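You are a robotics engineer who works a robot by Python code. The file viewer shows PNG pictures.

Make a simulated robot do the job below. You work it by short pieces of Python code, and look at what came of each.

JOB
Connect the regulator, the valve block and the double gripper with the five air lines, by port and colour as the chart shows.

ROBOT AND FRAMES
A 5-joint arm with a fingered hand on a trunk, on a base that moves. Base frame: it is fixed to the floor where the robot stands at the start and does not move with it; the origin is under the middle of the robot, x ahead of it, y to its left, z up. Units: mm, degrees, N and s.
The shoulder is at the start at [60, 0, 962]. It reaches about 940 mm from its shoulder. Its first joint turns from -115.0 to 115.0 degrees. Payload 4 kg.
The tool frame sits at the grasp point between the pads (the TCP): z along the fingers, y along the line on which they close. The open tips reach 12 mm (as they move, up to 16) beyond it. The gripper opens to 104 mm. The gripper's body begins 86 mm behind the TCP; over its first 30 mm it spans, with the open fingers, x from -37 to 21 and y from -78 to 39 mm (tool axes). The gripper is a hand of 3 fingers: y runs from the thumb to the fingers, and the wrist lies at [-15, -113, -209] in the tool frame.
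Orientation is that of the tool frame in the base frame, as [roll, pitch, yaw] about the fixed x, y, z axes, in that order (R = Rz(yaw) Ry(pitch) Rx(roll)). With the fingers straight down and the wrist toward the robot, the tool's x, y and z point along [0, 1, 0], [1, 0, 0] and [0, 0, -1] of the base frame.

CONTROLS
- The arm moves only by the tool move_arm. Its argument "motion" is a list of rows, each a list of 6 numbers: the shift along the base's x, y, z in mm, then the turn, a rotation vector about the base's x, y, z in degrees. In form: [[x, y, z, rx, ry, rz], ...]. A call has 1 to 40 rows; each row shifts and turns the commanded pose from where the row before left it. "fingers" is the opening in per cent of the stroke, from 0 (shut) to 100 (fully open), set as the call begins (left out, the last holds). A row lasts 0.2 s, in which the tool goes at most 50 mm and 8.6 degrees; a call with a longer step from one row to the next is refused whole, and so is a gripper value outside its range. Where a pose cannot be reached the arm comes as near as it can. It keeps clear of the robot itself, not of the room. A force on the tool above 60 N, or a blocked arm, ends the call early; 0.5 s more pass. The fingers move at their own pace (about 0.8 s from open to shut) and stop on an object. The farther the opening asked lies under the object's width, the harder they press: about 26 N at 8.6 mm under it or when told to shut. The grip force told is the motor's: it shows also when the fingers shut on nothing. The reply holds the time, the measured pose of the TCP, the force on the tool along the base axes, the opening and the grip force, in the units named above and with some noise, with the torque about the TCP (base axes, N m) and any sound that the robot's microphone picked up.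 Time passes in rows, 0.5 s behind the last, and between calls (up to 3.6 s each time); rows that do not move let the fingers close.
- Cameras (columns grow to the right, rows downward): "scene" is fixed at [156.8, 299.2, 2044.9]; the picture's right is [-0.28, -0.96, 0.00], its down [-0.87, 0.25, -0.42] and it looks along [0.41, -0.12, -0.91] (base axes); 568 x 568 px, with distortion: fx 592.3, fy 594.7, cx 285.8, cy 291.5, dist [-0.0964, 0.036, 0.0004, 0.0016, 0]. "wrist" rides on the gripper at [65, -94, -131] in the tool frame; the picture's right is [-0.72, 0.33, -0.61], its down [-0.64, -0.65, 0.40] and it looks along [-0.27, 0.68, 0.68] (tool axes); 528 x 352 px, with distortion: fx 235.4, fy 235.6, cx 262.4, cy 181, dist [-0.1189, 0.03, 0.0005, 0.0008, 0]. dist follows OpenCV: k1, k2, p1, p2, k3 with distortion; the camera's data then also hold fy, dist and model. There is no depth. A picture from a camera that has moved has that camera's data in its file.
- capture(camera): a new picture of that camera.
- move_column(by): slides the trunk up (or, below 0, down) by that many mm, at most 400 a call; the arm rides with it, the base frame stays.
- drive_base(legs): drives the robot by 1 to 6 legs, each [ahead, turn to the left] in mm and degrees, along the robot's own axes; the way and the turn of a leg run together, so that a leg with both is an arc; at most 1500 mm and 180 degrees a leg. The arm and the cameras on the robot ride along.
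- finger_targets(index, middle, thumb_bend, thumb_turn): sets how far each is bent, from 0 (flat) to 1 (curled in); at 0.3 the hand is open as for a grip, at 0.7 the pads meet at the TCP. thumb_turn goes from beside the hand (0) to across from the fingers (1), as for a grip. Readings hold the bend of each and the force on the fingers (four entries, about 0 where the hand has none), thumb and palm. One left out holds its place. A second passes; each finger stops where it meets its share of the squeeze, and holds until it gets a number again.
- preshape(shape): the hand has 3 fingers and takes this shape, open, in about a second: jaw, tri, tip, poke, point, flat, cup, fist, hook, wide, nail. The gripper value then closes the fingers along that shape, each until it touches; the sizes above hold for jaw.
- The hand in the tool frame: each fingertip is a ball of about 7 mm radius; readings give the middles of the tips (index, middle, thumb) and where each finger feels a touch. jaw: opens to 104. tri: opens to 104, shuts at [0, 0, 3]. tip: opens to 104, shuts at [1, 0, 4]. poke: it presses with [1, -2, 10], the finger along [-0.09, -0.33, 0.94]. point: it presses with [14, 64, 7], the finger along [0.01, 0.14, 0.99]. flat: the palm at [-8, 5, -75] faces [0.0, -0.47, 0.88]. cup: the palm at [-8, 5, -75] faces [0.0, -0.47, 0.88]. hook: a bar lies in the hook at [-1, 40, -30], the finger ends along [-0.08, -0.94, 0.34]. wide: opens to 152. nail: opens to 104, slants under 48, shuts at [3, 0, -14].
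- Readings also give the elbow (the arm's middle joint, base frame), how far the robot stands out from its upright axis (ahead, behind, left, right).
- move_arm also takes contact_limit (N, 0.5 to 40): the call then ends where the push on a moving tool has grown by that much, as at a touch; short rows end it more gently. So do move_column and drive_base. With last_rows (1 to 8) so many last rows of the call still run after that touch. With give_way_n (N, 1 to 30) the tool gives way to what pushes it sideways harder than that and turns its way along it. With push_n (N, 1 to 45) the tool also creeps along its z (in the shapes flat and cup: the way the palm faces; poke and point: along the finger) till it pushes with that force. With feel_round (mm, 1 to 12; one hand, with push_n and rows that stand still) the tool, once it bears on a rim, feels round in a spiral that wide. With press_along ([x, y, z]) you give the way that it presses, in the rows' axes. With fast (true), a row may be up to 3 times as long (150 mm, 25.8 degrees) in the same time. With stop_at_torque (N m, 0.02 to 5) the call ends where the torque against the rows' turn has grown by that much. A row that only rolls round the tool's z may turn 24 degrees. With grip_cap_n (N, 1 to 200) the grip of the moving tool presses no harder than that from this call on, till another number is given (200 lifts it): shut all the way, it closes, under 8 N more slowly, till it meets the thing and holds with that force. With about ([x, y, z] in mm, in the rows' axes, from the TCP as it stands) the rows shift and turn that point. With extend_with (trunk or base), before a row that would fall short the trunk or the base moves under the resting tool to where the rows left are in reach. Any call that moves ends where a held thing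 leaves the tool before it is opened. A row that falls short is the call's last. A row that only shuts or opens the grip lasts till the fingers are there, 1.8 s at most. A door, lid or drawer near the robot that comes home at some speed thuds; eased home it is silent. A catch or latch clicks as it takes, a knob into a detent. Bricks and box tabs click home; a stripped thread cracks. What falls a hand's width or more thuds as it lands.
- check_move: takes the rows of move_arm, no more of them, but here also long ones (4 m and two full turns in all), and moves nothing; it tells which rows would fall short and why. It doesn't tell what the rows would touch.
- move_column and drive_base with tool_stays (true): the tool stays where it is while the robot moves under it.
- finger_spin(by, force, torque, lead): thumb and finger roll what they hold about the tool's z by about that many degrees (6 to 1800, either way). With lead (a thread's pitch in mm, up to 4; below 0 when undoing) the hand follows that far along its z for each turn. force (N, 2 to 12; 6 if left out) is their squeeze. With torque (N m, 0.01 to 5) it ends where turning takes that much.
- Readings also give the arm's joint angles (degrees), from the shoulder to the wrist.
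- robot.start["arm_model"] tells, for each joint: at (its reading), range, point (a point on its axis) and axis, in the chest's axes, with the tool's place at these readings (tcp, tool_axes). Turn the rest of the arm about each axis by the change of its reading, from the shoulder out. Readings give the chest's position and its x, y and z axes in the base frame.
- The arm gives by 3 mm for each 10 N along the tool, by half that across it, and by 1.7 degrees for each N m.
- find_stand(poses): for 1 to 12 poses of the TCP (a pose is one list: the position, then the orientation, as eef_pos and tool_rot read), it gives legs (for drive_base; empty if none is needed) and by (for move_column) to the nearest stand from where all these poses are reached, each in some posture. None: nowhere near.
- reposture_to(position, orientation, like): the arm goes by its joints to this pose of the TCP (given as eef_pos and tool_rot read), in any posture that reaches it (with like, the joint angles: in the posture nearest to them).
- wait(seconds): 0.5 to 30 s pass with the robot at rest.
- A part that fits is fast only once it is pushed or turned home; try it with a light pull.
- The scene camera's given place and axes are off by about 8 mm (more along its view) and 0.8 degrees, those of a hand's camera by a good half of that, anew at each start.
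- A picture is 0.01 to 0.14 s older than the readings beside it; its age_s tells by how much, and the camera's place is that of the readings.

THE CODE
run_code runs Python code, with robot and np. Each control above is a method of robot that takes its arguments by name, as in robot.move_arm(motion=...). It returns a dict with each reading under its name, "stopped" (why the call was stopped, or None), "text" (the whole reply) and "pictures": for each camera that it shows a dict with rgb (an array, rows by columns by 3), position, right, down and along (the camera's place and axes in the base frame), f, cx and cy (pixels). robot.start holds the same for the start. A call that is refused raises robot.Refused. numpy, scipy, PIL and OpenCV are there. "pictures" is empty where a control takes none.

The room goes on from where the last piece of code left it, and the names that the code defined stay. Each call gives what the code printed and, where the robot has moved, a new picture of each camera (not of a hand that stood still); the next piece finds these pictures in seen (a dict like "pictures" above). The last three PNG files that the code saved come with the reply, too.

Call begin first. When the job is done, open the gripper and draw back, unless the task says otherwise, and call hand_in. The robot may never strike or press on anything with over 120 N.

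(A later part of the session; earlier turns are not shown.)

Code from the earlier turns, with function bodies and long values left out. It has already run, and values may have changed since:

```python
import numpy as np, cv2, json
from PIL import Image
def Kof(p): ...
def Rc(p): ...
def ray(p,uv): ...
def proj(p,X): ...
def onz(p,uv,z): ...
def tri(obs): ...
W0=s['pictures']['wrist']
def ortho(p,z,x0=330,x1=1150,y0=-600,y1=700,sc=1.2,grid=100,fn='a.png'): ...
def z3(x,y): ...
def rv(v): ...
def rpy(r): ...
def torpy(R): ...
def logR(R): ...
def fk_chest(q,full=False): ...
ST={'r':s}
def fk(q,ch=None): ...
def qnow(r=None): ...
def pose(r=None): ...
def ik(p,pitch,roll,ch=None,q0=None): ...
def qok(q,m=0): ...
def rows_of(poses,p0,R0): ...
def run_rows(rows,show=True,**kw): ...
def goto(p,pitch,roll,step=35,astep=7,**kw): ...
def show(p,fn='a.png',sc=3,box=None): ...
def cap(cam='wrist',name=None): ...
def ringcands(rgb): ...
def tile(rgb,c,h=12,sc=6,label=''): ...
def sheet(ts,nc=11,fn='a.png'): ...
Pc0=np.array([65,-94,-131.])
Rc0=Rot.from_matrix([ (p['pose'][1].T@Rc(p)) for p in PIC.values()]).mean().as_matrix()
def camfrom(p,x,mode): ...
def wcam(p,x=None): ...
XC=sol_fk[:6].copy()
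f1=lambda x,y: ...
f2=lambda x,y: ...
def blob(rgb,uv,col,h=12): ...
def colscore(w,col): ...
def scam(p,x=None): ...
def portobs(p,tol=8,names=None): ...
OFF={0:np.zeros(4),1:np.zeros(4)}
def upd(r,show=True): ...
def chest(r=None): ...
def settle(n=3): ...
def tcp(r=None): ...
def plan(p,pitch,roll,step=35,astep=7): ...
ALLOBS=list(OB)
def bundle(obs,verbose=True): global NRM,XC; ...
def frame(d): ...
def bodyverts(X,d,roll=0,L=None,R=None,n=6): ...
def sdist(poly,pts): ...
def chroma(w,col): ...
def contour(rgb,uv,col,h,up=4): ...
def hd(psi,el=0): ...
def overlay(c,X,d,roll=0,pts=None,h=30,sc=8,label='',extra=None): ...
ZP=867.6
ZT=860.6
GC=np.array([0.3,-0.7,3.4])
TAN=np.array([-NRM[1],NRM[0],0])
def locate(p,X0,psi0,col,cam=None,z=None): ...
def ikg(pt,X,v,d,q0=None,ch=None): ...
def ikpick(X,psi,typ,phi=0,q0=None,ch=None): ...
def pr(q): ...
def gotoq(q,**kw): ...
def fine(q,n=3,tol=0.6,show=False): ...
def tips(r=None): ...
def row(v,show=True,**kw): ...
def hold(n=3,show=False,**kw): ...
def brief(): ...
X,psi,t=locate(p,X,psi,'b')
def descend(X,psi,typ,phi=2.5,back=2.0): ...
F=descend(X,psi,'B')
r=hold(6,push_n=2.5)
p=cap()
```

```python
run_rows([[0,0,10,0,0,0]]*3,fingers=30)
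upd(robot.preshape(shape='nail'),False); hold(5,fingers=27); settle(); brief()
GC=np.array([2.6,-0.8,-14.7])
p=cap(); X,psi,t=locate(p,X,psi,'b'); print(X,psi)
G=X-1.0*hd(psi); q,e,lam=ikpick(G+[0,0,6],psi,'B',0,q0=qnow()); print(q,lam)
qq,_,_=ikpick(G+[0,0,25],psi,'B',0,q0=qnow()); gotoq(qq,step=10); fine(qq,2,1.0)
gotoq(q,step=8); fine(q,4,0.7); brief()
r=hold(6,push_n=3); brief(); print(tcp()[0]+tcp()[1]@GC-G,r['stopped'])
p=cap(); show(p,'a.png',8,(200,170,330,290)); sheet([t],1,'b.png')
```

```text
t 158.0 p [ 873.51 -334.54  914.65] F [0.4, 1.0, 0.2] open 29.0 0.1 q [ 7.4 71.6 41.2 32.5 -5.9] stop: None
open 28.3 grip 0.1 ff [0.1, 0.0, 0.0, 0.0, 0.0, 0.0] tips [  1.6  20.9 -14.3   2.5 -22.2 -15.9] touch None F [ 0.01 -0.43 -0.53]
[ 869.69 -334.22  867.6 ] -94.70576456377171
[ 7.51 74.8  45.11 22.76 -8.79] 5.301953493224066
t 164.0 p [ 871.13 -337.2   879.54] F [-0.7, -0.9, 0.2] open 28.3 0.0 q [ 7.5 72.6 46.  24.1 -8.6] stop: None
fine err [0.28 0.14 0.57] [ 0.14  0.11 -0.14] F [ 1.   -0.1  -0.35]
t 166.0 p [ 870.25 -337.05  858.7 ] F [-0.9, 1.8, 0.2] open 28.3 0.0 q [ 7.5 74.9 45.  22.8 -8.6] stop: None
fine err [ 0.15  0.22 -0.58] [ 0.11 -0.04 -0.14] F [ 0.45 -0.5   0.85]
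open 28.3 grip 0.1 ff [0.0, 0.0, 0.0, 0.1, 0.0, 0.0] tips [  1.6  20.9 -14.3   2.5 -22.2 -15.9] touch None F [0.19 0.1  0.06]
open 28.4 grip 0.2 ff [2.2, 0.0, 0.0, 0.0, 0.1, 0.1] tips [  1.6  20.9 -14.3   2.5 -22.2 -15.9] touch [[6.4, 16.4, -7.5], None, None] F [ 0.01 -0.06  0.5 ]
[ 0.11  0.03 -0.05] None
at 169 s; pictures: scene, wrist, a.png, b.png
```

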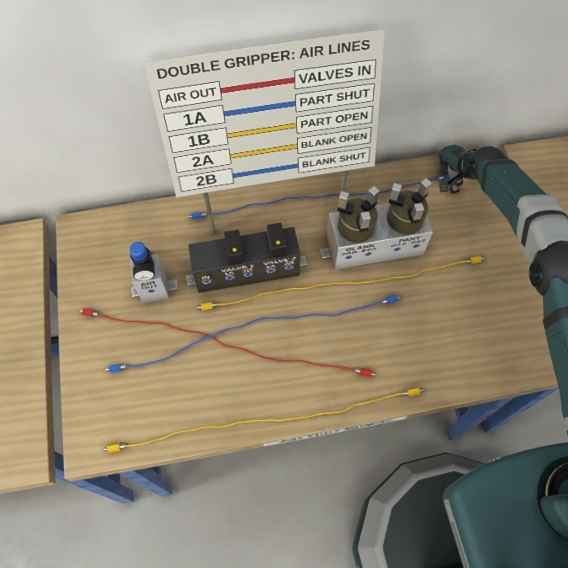

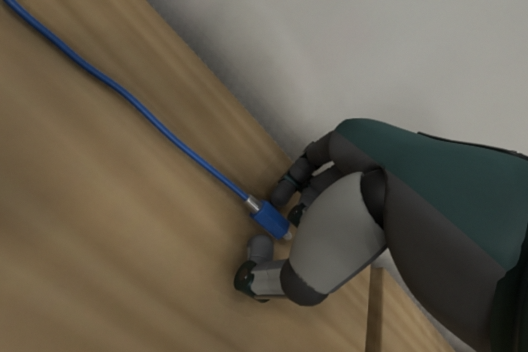

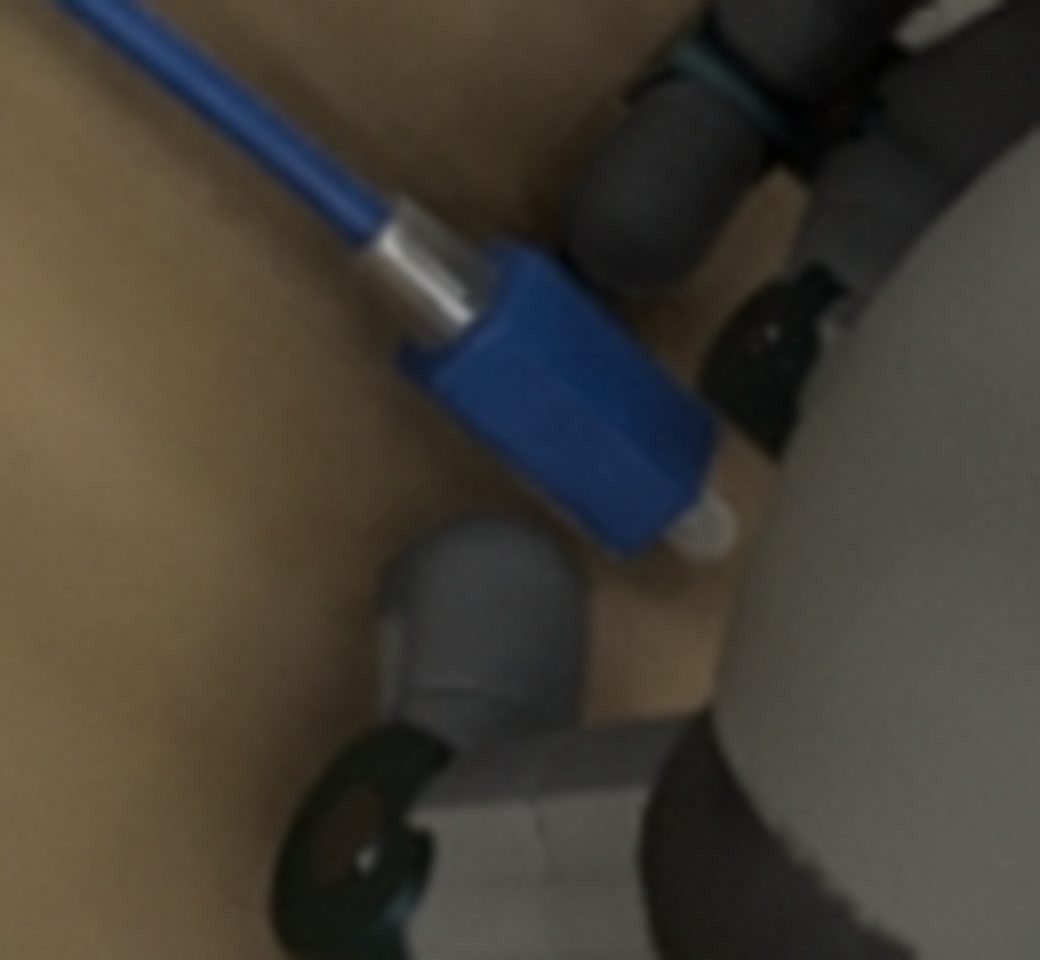

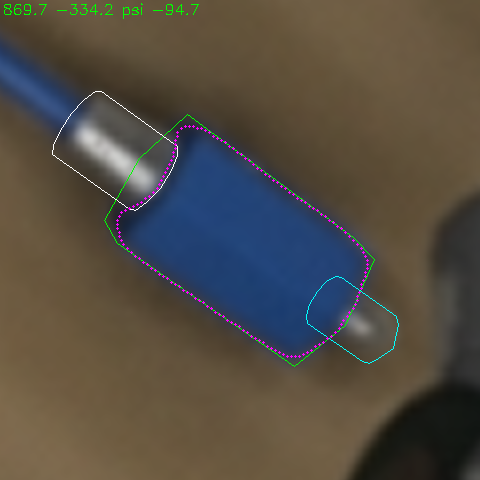

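```python
r=hold(4,push_n=3); brief(); print(tcp()[0]+tcp()[1]@GC-G,r['stopped'])
r=hold(8,push_n=3,fingers=0,grip_cap_n=5); brief(); print(tcp()[0]+tcp()[1]@GC-G,r['stopped'])
r=hold(4,push_n=3); brief(); print(tcp()[0]+tcp()[1]@GC-G,r['stopped'])
p=cap(); show(p,'a.png',8,(200,170,330,290))
```

```text
open 27.9 grip 0.1 ff [3.6, 0.1, 0.0, 0.0, 0.1, 0.0] tips [  1.6  20.9 -14.3   2.5 -22.2 -15.9] touch [[6.1, 17.1, -6.5], None, None] F [-0.74 -0.8   3.11]
[0.18 0.13 0.48] None
open 11.2 grip 5.0 ff [7.4, 0.0, 0.0, 0.0, 5.3, 0.0] tips [  3.3  12.5 -14.    2.7 -15.2 -15. ] touch [[4.5, 9.5, -11.6], None, [3.0, -9.4, -12.7]] F [ 0.25 -0.23  3.21]
[0.39 0.06 0.01] None
open 11.2 grip 4.7 ff [7.3, 0.0, 0.0, 0.1, 5.3, 0.0] tips [  3.3  12.5 -14.    2.7 -15.2 -15. ] touch [[3.5, 9.5, -12.2], None, [2.9, -8.9, -13.1]] F [ 0.04 -0.53  2.61]
[ 0.37 -0.02  0.01] None
at 173 s; pictures: scene, wrist, a.png
```

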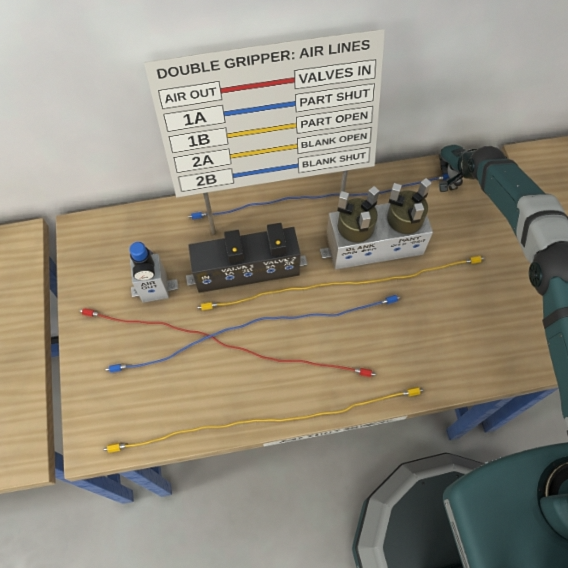

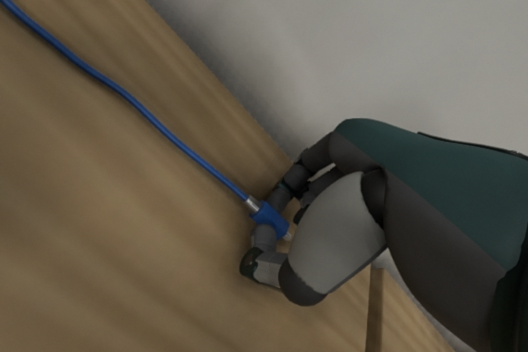

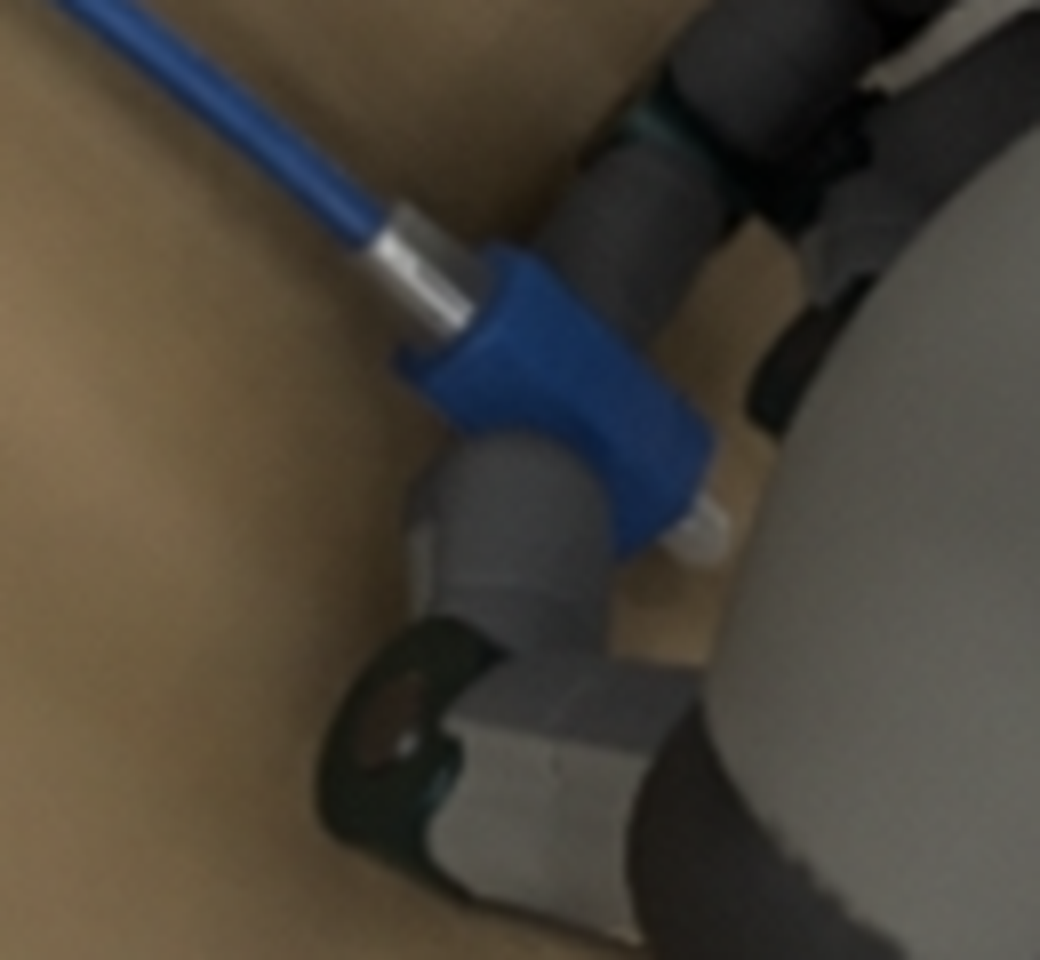

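```python
BOX=(215,170,315,270); ts=[]
def snap(label=''):
    p=cap(); t=np.array(Image.fromarray(p['rgb']).crop(BOX).resize((500,500),Image.BICUBIC)); cv2.putText(t,label,(2,14),0,0.5,(0,255,0),1); return t
run_rows([[0,0,8,0,0,0]]*3); hold(2); brief(); ts.append(snap('5'))
for g in (10,16):
    if ST['r']['opening']<5: break
    hold(5,fingers=0,grip_cap_n=g); brief(); ts.append(snap(str(g)))
sheet(ts,3)
```

```text
t 174.5 p [ 870.56 -337.09  873.68] F [1.6, 1.6, -1.0] open 10.1 5.3 q [ 7.5 73.1 46.  23.6 -8.6] stop: None
open 9.6 grip 5.4 ff [5.1, 0.0, 0.0, 0.0, 5.1, 0.0] tips [  3.8  10.3 -14.    2.6 -13.4 -14. ] touch [[2.8, 5.9, -14.6], None, [3.5, -9.5, -13.8]] F [ 0.23  0.16 -0.4 ]
open 7.7 grip 10.5 ff [9.4, 0.0, 0.1, 0.0, 9.4, 0.0] tips [  2.7  10.1 -12.2   2.6 -13.4 -14. ] touch [[2.7, 4.4, -13.3], None, [2.4, -9.2, -14.6]] F [0.15 0.08 0.03]
open 7.6 grip 15.6 ff [14.9, 0.0, 0.1, 0.0, 14.8, 0.0] tips [  2.5  10.3 -14.4   2.9 -13.8 -15.1] touch [[2.2, 5.0, -12.3], None, [3.2, -8.5, -14.6]] F [-0.18  0.1  -0.22]
at 177 s; pictures: scene, wrist, a.png
```

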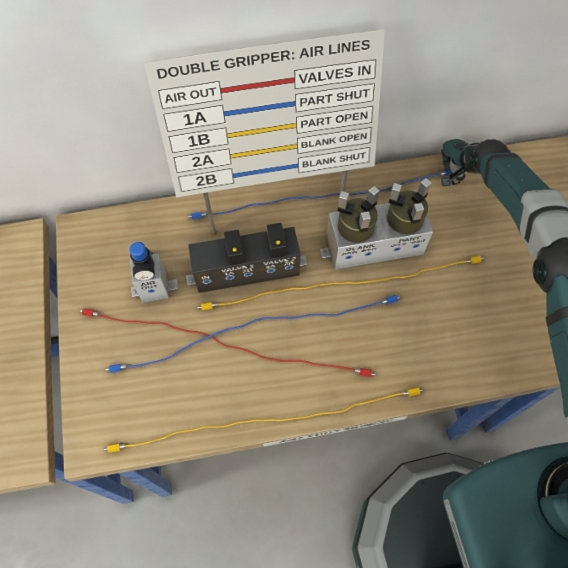

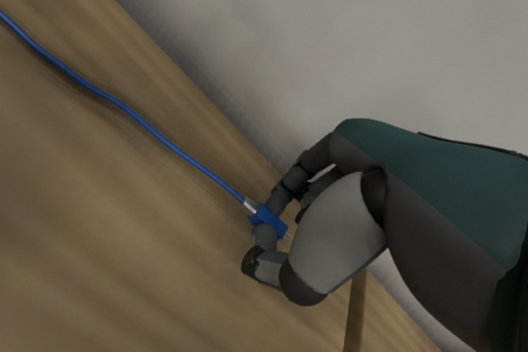

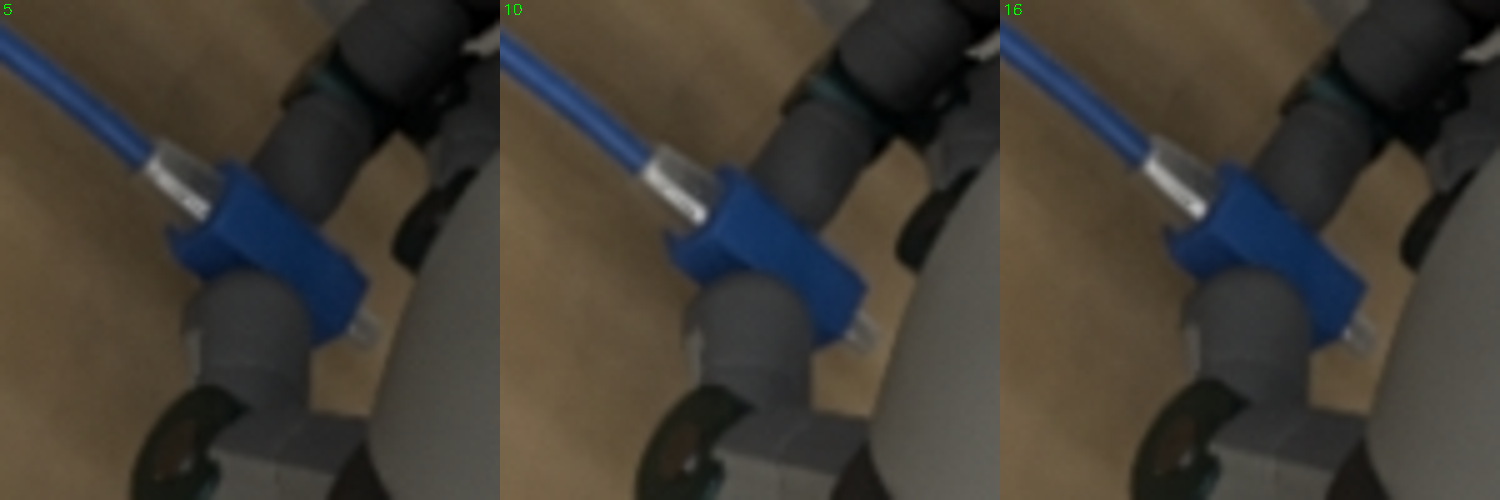

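```python
pi_,ro_=pr(qnow())
r=goto([868,-375,1000],pi_-2,ro_,step=15); brief()
r=goto([860,-390,1130],pi_-5,ro_,step=15); brief()
p=cap('scene'); show(p,'a.png',3,(150,20,568,320))
```

```text
t 179.6 p [ 868.79 -376.04 1001.78] F [0.2, 0.2, -0.8] open 7.3 15.9 q [10.3 61.1 48.7 30.5 -9. ] stop: None
open 7.3 grip 15.9 ff [14.9, 0.0, 0.0, 0.0, 14.9, 0.1] tips [  2.5  10.3 -14.4   2.9 -13.8 -15.1] touch [[2.2, 5.9, -12.4], None, [3.3, -9.2, -14.3]] F [ 0.2  0.2 -0.8]
t 182.0 p [ 858.76 -388.7  1128.16] F [0.5, 0.0, -1.4] open 7.3 16.0 q [11.4 52.2 45.5 40.5 -8.7] stop: None
open 7.3 grip 16.0 ff [15.0, 0.1, 0.0, 0.0, 14.9, 0.0] tips [  2.5  10.3 -14.4   2.9 -13.8 -15.1] touch [[2.1, 4.0, -13.1], None, [2.9, -9.9, -14.0]] F [ 0.5  0.  -1.4]
at 182 s; pictures: scene, wrist, a.png
```

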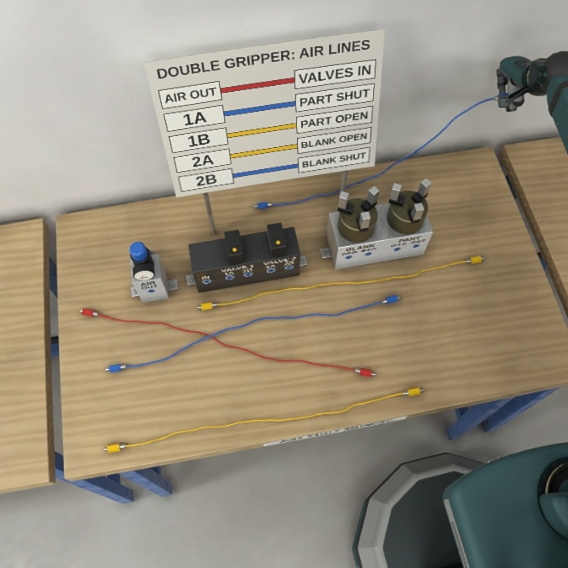

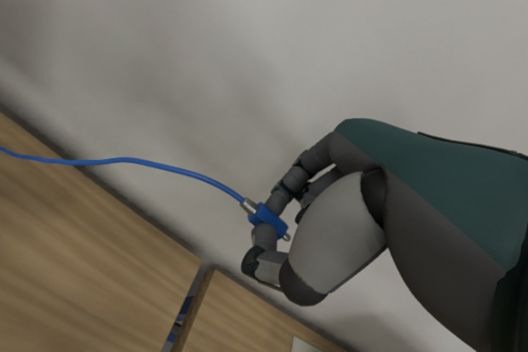

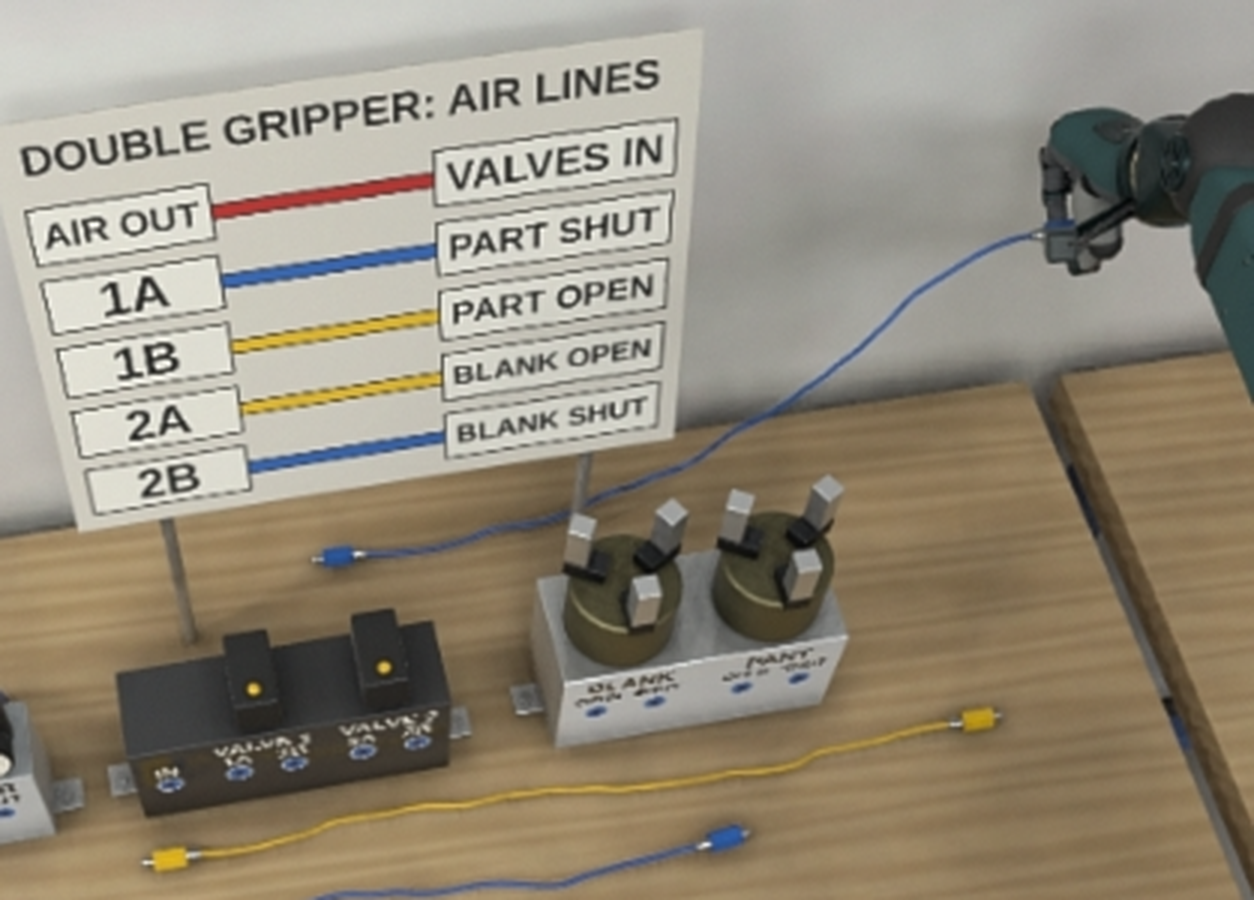

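```python
def toolcam(rgb):
    R=Rc0@rv(XC[3:6]); c=dict(W0); c['rgb']=rgb; c['position']=Pc0+Rc0@XC[:3]; c['right'],c['down'],c['along']=R.T; return c
def vdir(typ,lam,yaw):
    sg=1 if typ=='A' else -1; l,y=np.radians(lam),np.radians(yaw)
    return np.array([sg*np.cos(l)*np.cos(y),np.sin(y),np.sin(l)*np.cos(y)])
p=cap(); c=toolcam(p['rgb'])
ts.append(snap('lifted'))
cn=contour(p['rgb'],proj(c,GC)[0],'b',32)
t=[overlay(c,np.array([2.6,-1.7,-14.3]),vdir('B',l,0),30,cn,35,7,'lam %d'%l) for l in (5,-5,-15)]
Image.fromarray(np.hstack(ts[-2:])).save('a.png'); sheet(t,3,'b.png')
```

```text
at 182 s; pictures: a.png, b.png
```

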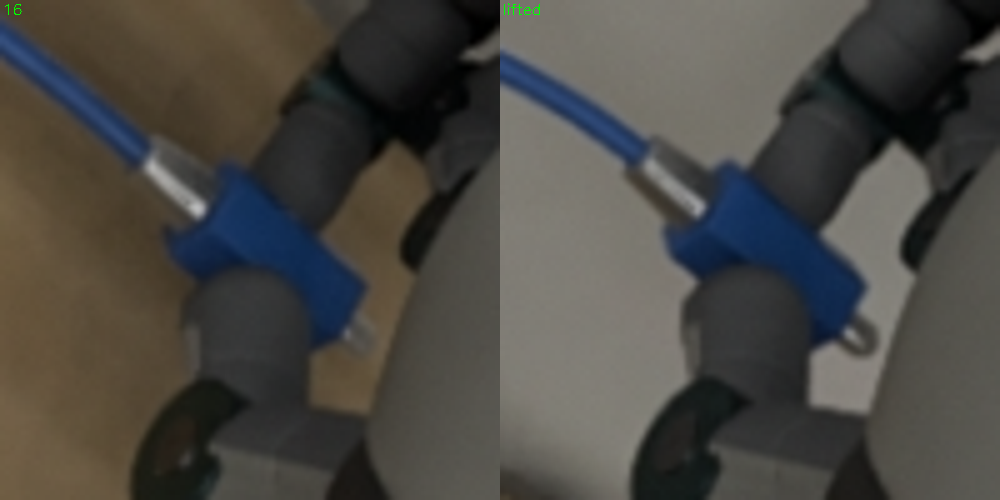

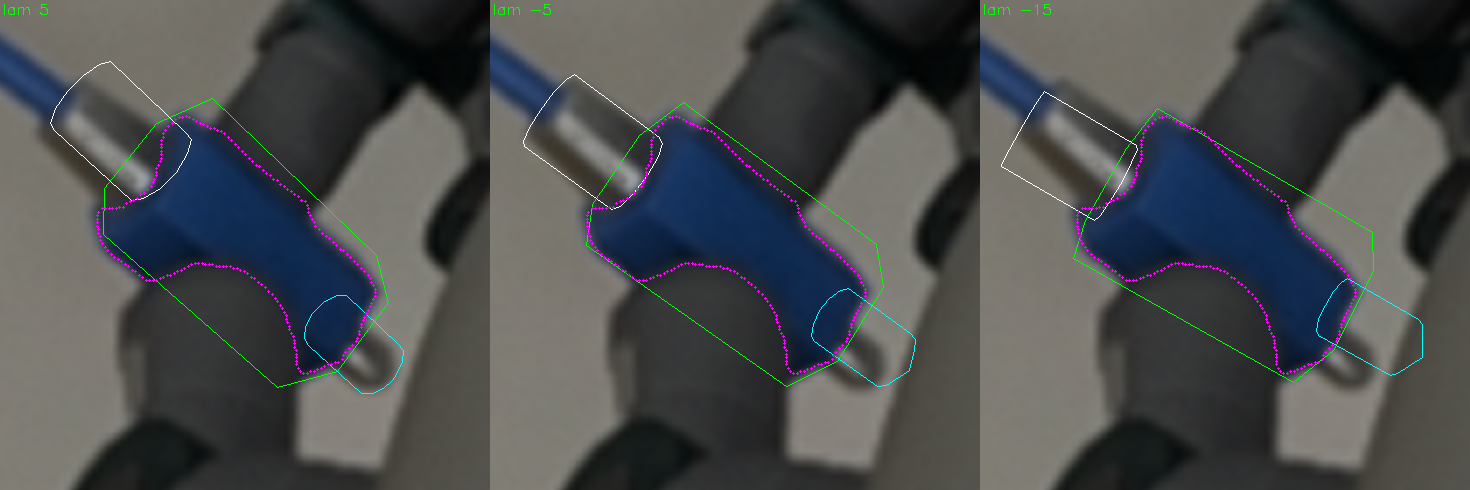

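```python
for b in (90,80,60):
    r=upd(robot.move_column(by=b)); 
    if r['stopped']: break
brief(); p=cap('scene'); show(p,'a.png',3,(150,0,568,300))
```

```text
t 183.6 p [ 859.33 -387.85 1218.72] F [0.3, 0.2, -0.4] open 7.5 16.1 q [11.4 51.7 46.7 39.3 -8.8] stop: None
t 185.1 p [ 860.5  -388.95 1297.96] F [-0.1, -0.1, -0.5] open 7.5 15.8 q [11.4 51.8 46.3 39.6 -8.8] stop: None
t 186.5 p [ 860.57 -389.04 1357.36] F [-0.1, 0.0, -0.5] open 7.5 15.5 q [11.4 51.8 46.4 39.5 -8.8] stop: None
open 7.5 grip 15.5 ff [15.4, 0.0, 0.1, 0.0, 15.5, 0.0] tips [  2.5  10.3 -14.4   2.9 -13.8 -15.1] touch [[2.3, 5.4, -12.2], None, [3.4, -8.8, -13.6]] F [-0.1  0.  -0.5]
at 187 s; pictures: scene, wrist, a.png
```

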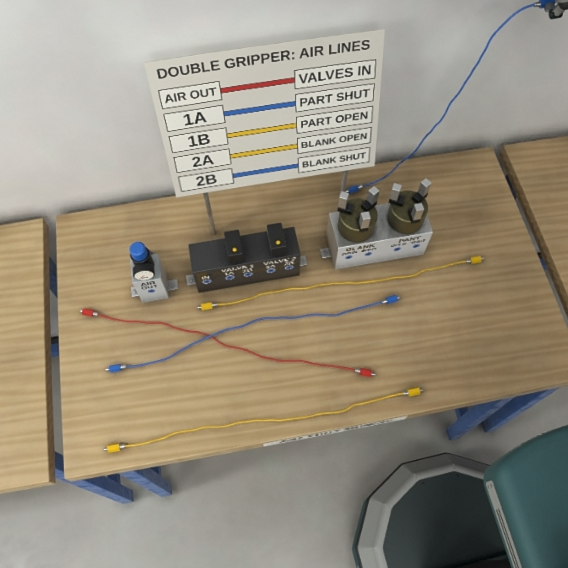

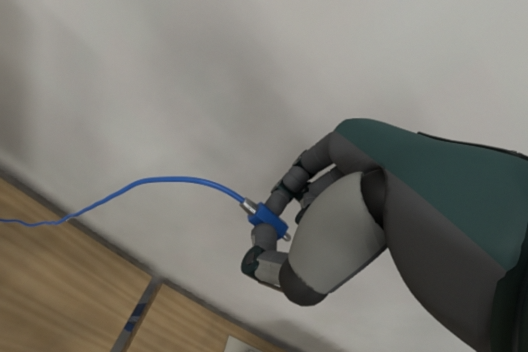

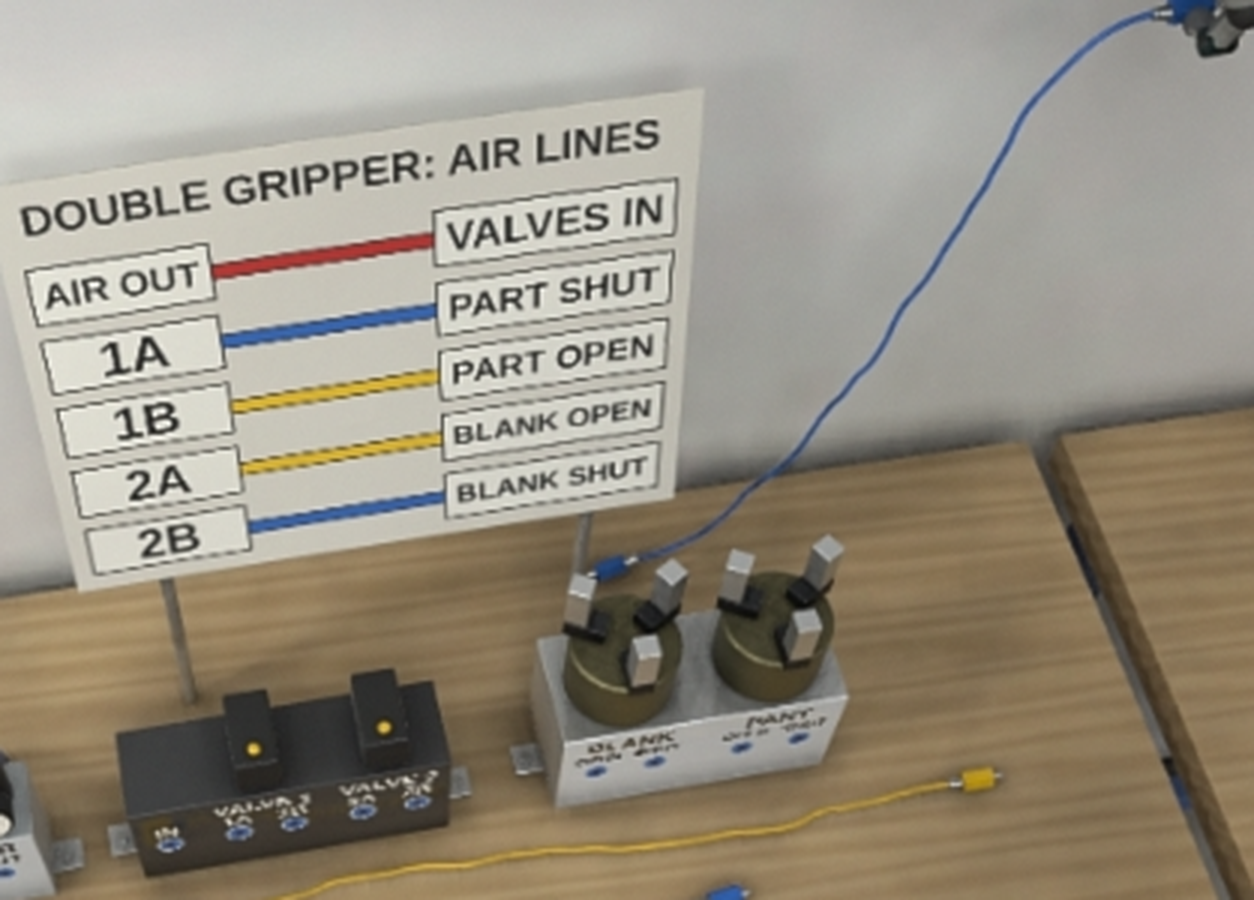

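```python
r=goto([855,-420,1385],138,-9,step=15)
r=goto([770,-470,1290],140,-9,step=15)
r=upd(robot.move_column(by=-115))
r=goto([650,-480,1130],142,-9,step=15)
r=upd(robot.move_column(by=-115))
r=goto([560,-460,1000],143,-9,step=15)
brief(); p=cap('scene'); show(p,'a.png',3,(250,100,568,400))
```

```text
t 188.0 p [ 853.87 -418.38 1385.35] F [0.1, -0.3, 0.3] open 7.5 16.1 q [13.6 53.  39.6 45.5 -8.7] stop: None
t 190.5 p [ 768.99 -471.52 1289.44] F [-0.5, -0.5, 0.4] open 7.5 16.4 q [19.7 43.1 72.2 25.  -9. ] stop: None
t 192.5 p [ 770.02 -471.73 1176.03] F [-0.1, 0.6, -0.3] open 7.2 15.9 q [19.8 43.2 72.  25.  -9.1] stop: None
t 194.8 p [ 650.63 -479.78 1130.35] F [-0.6, -0.3, 0.2] open 7.3 15.7 q [ 25.   31.4 100.2  10.4  -9.3] stop: None
t 196.8 p [ 649.87 -480.56 1015.88] F [0.3, -0.5, -0.8] open 7.3 15.8 q [ 25.   31.5 100.1  10.5  -9.4] stop: None
t 198.7 p [ 561.6  -460.    999.05] F [-1.0, 0.6, -0.3] open 7.7 15.6 q [ 27.8  22.3 118.9   1.6  -8.6] stop: None
open 7.7 grip 15.6 ff [15.9, 0.1, 0.0, 0.0, 16.0, 0.1] tips [  3.2   9.8 -13.9   2.8 -14.1 -15.2] touch [[0.8, 5.0, -11.4], None, [2.0, -9.6, -14.5]] F [-1.   0.6 -0.3]
at 199 s; pictures: scene, wrist, a.png
```

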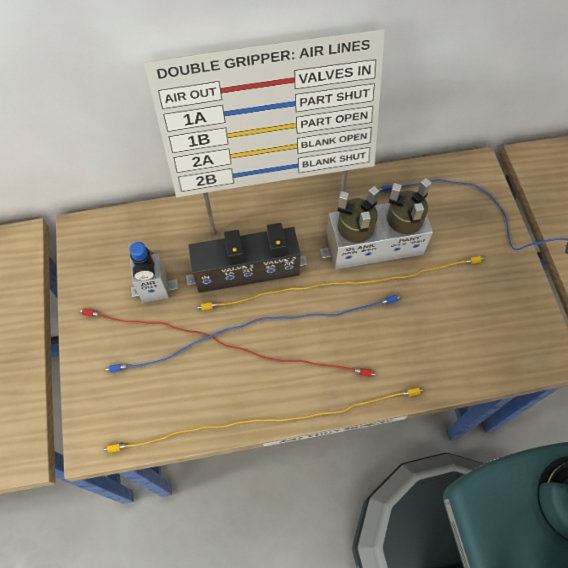

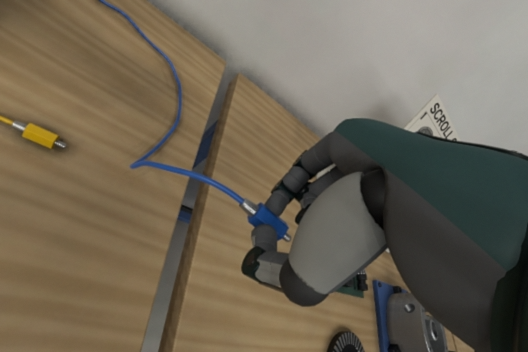

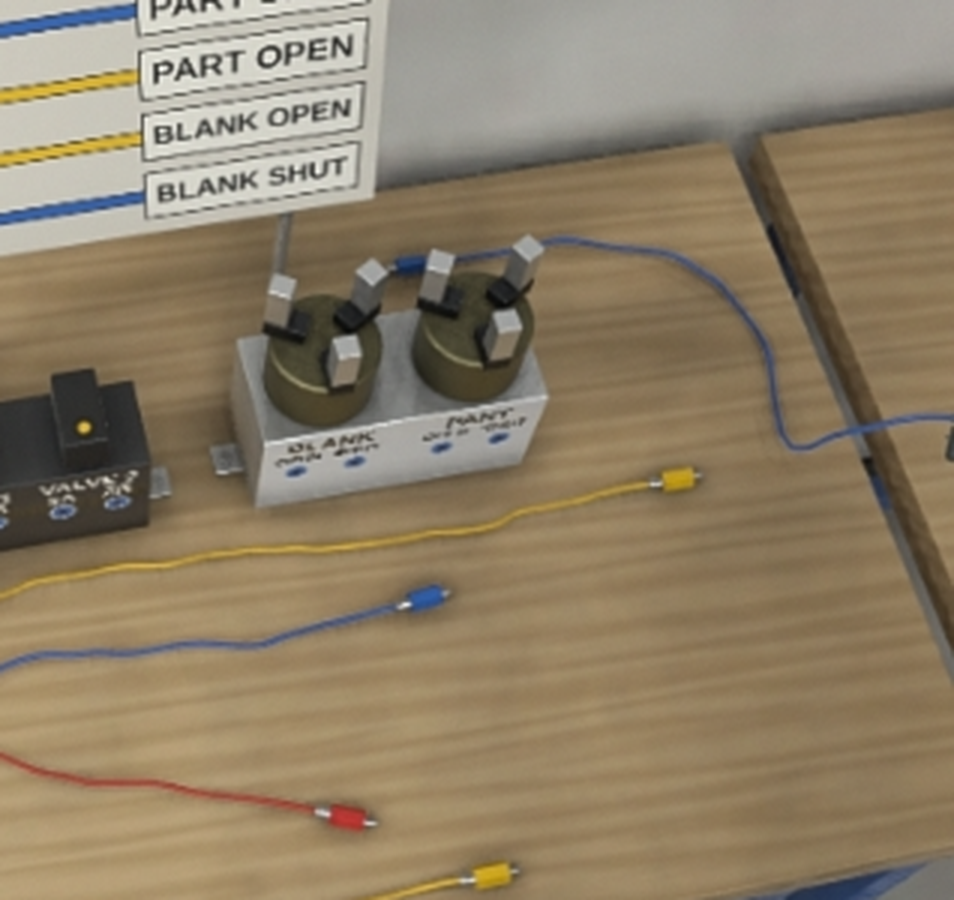

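```python
def phi_of(q,ch=None): return float(np.degrees(np.arcsin(-fk(q,ch)[1][2,1])))
v=vdir('B',5,0)
for ps in(-110,-115,-120,-125):
    q,e=ikg(GC,np.array([450,-380,ZP+3]),v,hd(ps)); print(ps,q,e,phi_of(q))
q,e=ikg(GC,np.array([470,-400,ZP+50]),v,hd(-117)); gotoq(q,step=15)
q,e=ikg(GC,np.array([450,-380,ZP+4]),v,hd(-117),qnow()); gotoq(q,step=10); settle(2); print(tcp()[0]+tcp()[1]@GC)
hold(4,push_n=1.5); brief(); print(tcp()[0]+tcp()[1]@GC)
hold(4,fingers=27); brief()
run_rows([[0,0,10,0,0,0]]*6)
settle(); p=cap(); show(p,'a.png',2)
```

```text
-110 [ 26.73  33.3  133.17  -8.06 -13.21] 3.5028926803056627e-13 15.884661977171161
-115 [ 27.13  35.71 143.24 -38.15  -7.95] 5.229186193866708e-12 -1.9037141789701162
-120 [ 27.87  41.79 147.   -59.29  -4.22] 8.97053006333898 -13.380214087473107
-125 [ 27.39  86.28  50.5  115.    -1.99] 2.912384267876895 71.11767783582623
t 201.1 p [ 468.59 -404.73  903.69] F [0.1, 0.2, 0.8] open 7.6 15.6 q [ 28.3  29.9 145.4 -43.7  -6.6] stop: None
t 202.6 p [ 456.18 -389.8   864.28] F [-0.4, -0.3, 0.4] open 7.6 16.0 q [ 27.5  39.4 146.5 -55.7  -5.9] stop: None
[ 454.67 -384.63  878.63]
open 7.0 grip 15.8 ff [15.0, 0.0, 0.0, 0.0, 15.0, 0.1] tips [  2.2  10.2 -14.3   3.  -13.8 -14.1] touch [[2.1, 5.3, -11.9], None, [2.5, -9.1, -13.9]] F [-0.02 -0.02 -0.18]
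[ 454.58 -384.63  877.35]
open 28.3 grip 0.1 ff [0.1, 0.0, 0.1, 0.0, 0.0, 0.0] tips [  2.2  20.4 -13.8   2.7 -21.5 -15.8] touch None F [0.01 0.09 0.25]
t 206.9 p [ 459.35 -390.73  871.91] F [-0.3, 0.4, -0.5] open 28.3 0.1 q [ 27.4  37.6 146.6 -54.   -5.8] stop: None
at 208 s; pictures: scene, wrist, a.png
```

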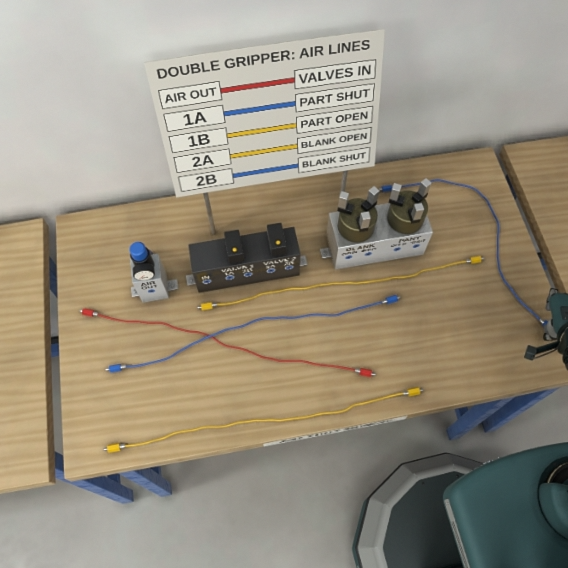

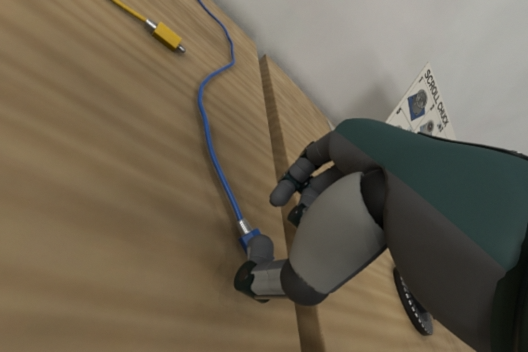

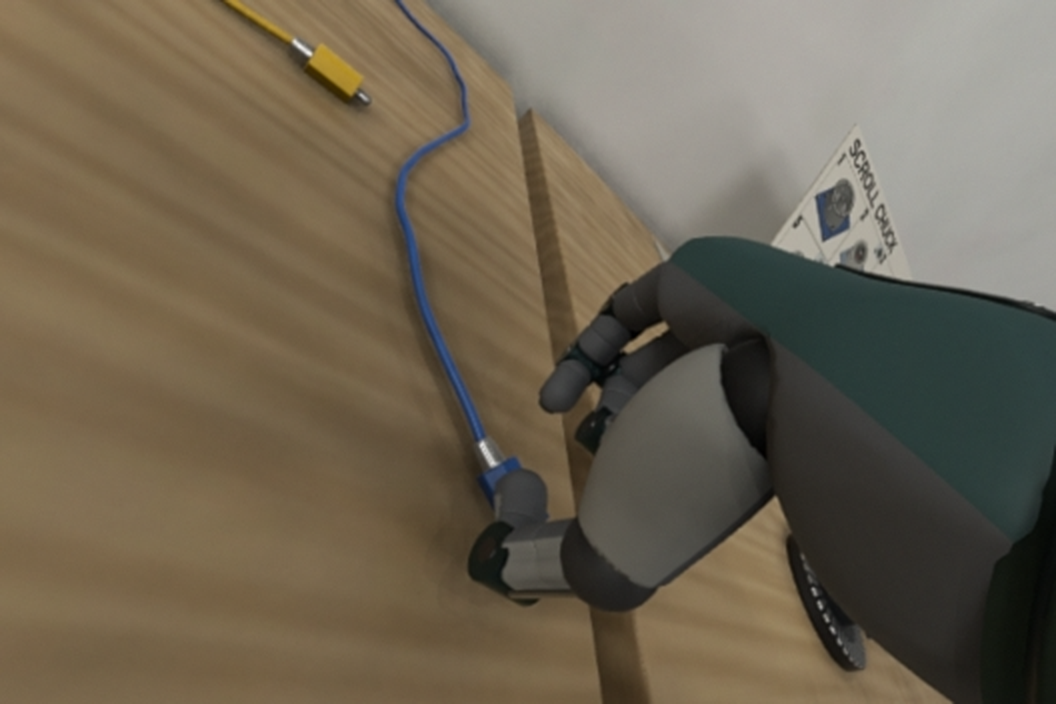

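```python
goto([468,-395,910],137,-6,step=10); goto([500,-380,1050],143,0)
def smap(fn='a.png',**kw):
    p=cap('scene'); a=dict(x0=330,x1=960,y0=-480,y1=680,sc=1.3); a.update(kw); ortho(scam(p),ZT+5,fn=fn,**a); return p
goto([480,-480,1200],143,0); p=smap()
```

```text
t 209.7 p [ 468.53 -395.84  910.12] F [0.3, 0.5, 0.0] open 28.3 0.1 q [ 27.3  26.2 143.9 -33.1  -6.3] stop: None
t 211.2 p [ 500.71 -379.74 1052.11] F [0.5, 0.3, -1.1] open 28.7 0.0 q [ 23.8   3.1 134.8   4.9   0.2] stop: None
t 213.0 p [ 479.73 -478.97 1199.06] F [-0.2, -0.2, 0.5] open 28.7 0.1 q [ 35.7  -4.  115.5  31.5  -0.1] stop: None
at 213 s; pictures: scene, wrist, a.png
```

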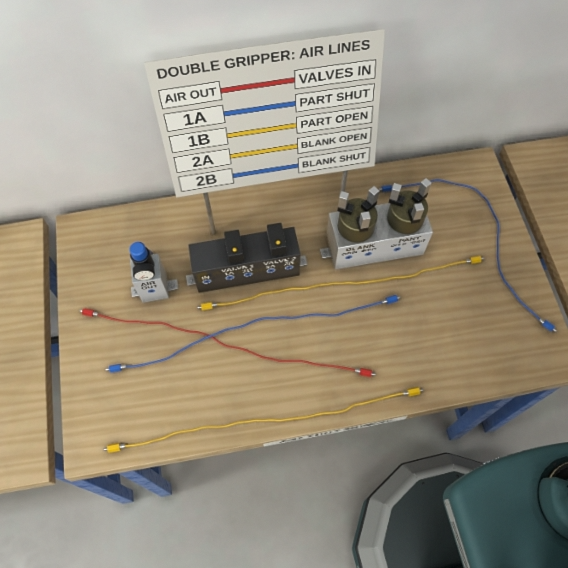

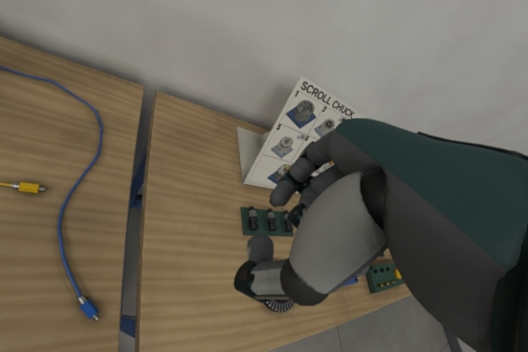

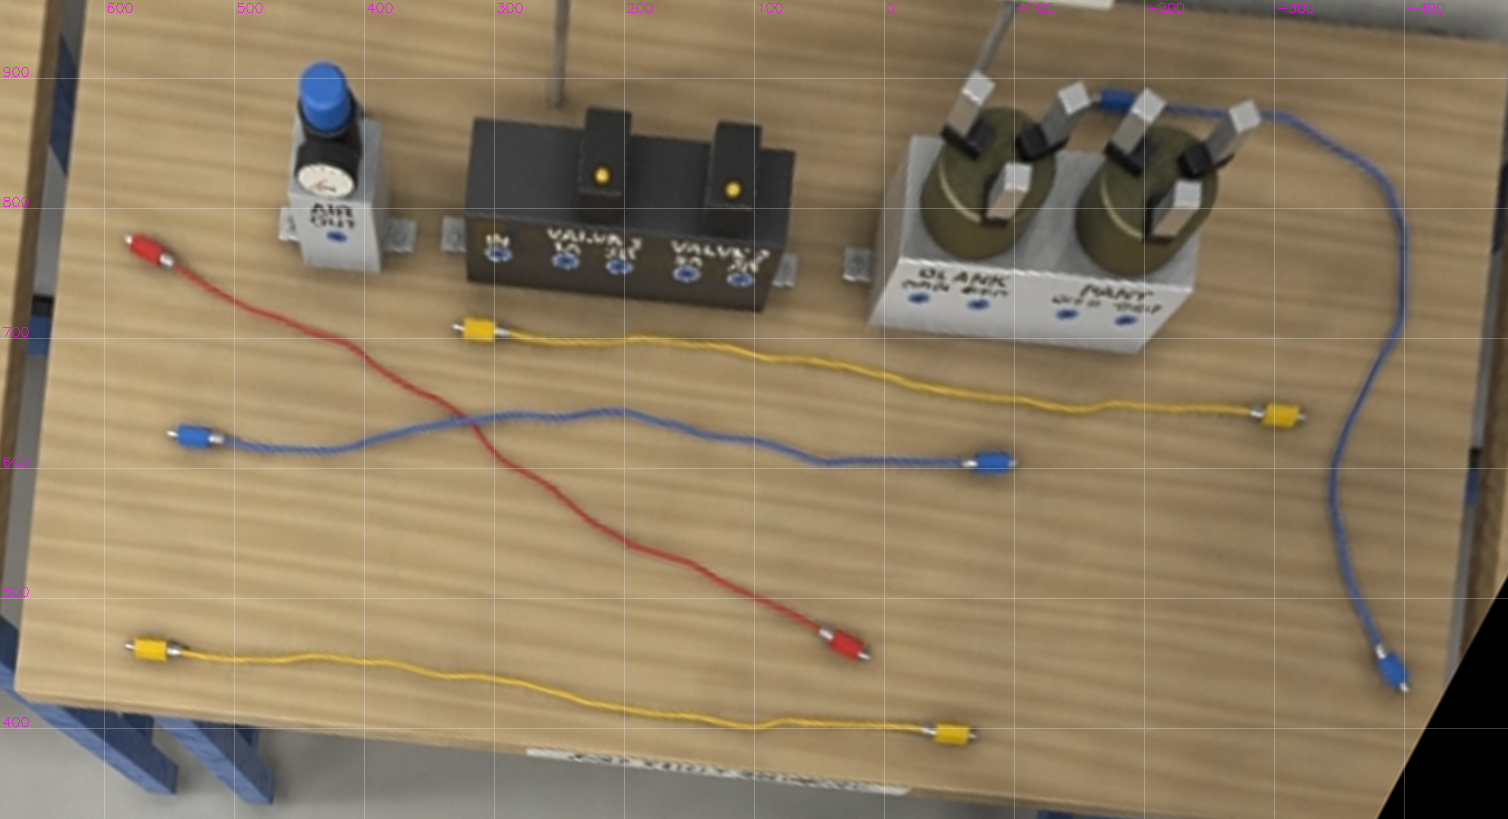

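```python
def ntc(): 
    c,R=chest(); return c@NRM,c@TAN,np.degrees(np.arctan2(R[1,0],R[0,0]))
HN=float(np.degrees(np.arctan2(NRM[1],NRM[0])))
def tuck():
    c,R=chest(); p=c+R@np.array([440,15,0]); p[2]=1200; 
    if tcp()[0][2]<1100: goto(np.r_[tcp()[0][:2],1120],*pr(qnow()),show=False)
    goto(p,143,0,show=False)
def newstand():
    ST['stand']+=1; OFF[ST['stand']]=np.zeros(4); settle(1)
def gostand(n_sh,t_sh):
    tuck(); n,t,h=ntc(); legs=[]
    if abs(h-HN)>3: legs.append([0,HN-h]); h=HN
    if n>-5: legs.append([-5-n,0]); n=-5
    sg=1 if t_sh>t else -1
    legs+=[[0,HN+90*sg-h],[abs(t_sh-t),0],[0,-90*sg]]
    r=upd(robot.drive_base(legs=[[float(a),float(b)] for a,b in legs])); n,t,h=ntc()
    if not r['stopped'] and abs(n_sh-60-n)>8: upd(robot.drive_base(legs=[[float(n_sh-60-n),0]]))
    newstand(); print('n,t,heading',ntc())
tuck(); upd(robot.move_column(by=60))
gostand(90,388)
def locviews(views,tag):
    ims=[]
    for i,(p_,pi_,ro_) in enumerate(views):
        goto(p_,pi_,ro_,show=False); settle(); k='%s%d'%(tag,i); p=cap('wrist',k); ob=portobs(p,10); ims.append(p['rgb'])
        print(k,[(o[0],o[2].round(1).tolist()) for o in ob])
        if len(ob)>=2:
            med=np.median([o[2] for o in ob],0)
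            ALLOBS.extend((k,n,c) for n,c,d in ob if np.linalg.norm(d-med)<1.5 and clean(p,c))
    Image.fromarray(np.hstack(ims)).save('a.png')
def clean(p,c):
    a=p['rgb'].astype(float); u=np.round(c).astype(int); return c[0]<222 or (c[1]<112) or (c[0]<262 and c[1]<185)
locviews([([620,130,985],140,10),([640,230,970],135,20),([640,330,980],140,30)],'f')
bundle(ALLOBS)
```

```text
Traceback (most recent call last):
  File "code36", line 20, in <module>
    tuck(); upd(robot.move_column(by=60))
    ~~~~^^
  File "code36", line 8, in tuck
    goto(p,143,0,show=False)
    ~~~~^^^^^^^^^^^^^^^^^^^^
  File "code5", line 40, in goto
    def goto(p,pitch,roll,step=35,astep=7,**kw): return run_rows(plan(p,pitch,roll,step,astep),**kw)
                                                                 ~~~~^^^^^^^^^^^^^^^^^^^^^^^^^
  File "code19", line 21, in plan
    assert e<1 and qok(qb),('unreachable',qb,e)
           ^^^^^^^^^^^^^^^
AssertionError: ('unreachable', array([ -0.01, -19.79, 129.62,  33.17,   0.  ]), 1.4210854715202004e-13)
at 213 s; pictures: none, as the robot has not moved
```

```python
def tuck():
    c,R=chest(); p=c+R@np.array([480,15,0]); p[2]=1170; 
    if tcp()[0][2]<1100: goto(np.r_[tcp()[0][:2],1120],*pr(qnow()),show=False)
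    goto(p,143,0,show=False)
def locviews(views,tag):
    ims=[]
    for i,(p_,pi_,ro_) in enumerate(views):
        goto(p_,pi_,ro_,show=False); settle(); k='%s%d'%(tag,i); p=cap('wrist',k); ob=portobs(p,10); ims.append(p['rgb'])
        print(k,[(o[0],o[2].round(1).tolist()) for o in ob])
        if len(ob)>=2:
            med=np.median([o[2] for o in ob],0)
            ALLOBS.extend((k,n,c) for n,c,d in ob if np.linalg.norm(d-med)<1.5 and clean(p,c))
    Image.fromarray(np.hstack(ims)).save('a.png')
def clean(p,c): return c[0]<222 or (c[1]<112) or (c[0]<262 and c[1]<185)
tuck(); upd(robot.move_column(by=60))
gostand(90,388)
locviews([([620,130,985],140,10),([640,230,970],135,20),([640,330,980],140,30)],'f')
bundle(ALLOBS)
```

```text
t 216.6 p [ 528.2  -204.06 1229.58] F [0.2, 0.9, -0.5] open 28.7 0.1 q [  0.1 -11.1 127.6  26.6   0.3] stop: None
t 228.7 p [ 519.02  316.23 1170.45] F [-0.4, -0.4, -0.1] open 28.7 0.1 q [ -0.1  -6.  133.3  15.9  -0.3] stop: None
t 229.8 p [ 546.06  313.74 1169.72] F [0.0, 0.1, 0.0] open 28.7 0.1 q [ -0.1  -6.  133.3  15.9  -0.3] stop: None
n,t,heading (np.float64(27.852179605369624), np.float64(365.6138756820236), np.float64(-7.51020865866807))
f0 [('IN', [-0.5, 0.3]), ('1A', [0.5, 0.8]), ('1B', [0.6, 0.8]), ('2A', [0.5, 0.5]), ('2B', [0.4, 0.4])]
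f1 [('air', [0.6, 0.0]), ('IN', [1.3, 0.2]), ('1A', [0.4, -0.2]), ('1B', [0.2, -0.0])]
f2 [('air', [0.8, 0.9]), ('IN', [0.2, 0.6])]
rms 0.1128104717827719 XC [ 1.    0.36  4.97 -0.28 -0.64  0.54] [0.48 0.47 0.79 0.07 0.07 0.05] ang -6.1697434253022605 
t [494.78 374.74 324.87 284.68 234.71 194.74  61.77  17.63 -48.44 -92.24] 
n,z [706.13 706.05 706.17 909.43 909.66 909.88] [0.95 0.84 0.87 0.97 0.91 0.94] 
OFF {0: array([0., 0., 0., 0.]), 1: array([ 1.14, -0.15, -0.36,  0.06]), 2: array([ 0.46,  1.07,  0.19, -0.05])}
at 240 s; pictures: scene, wrist, a.png
```

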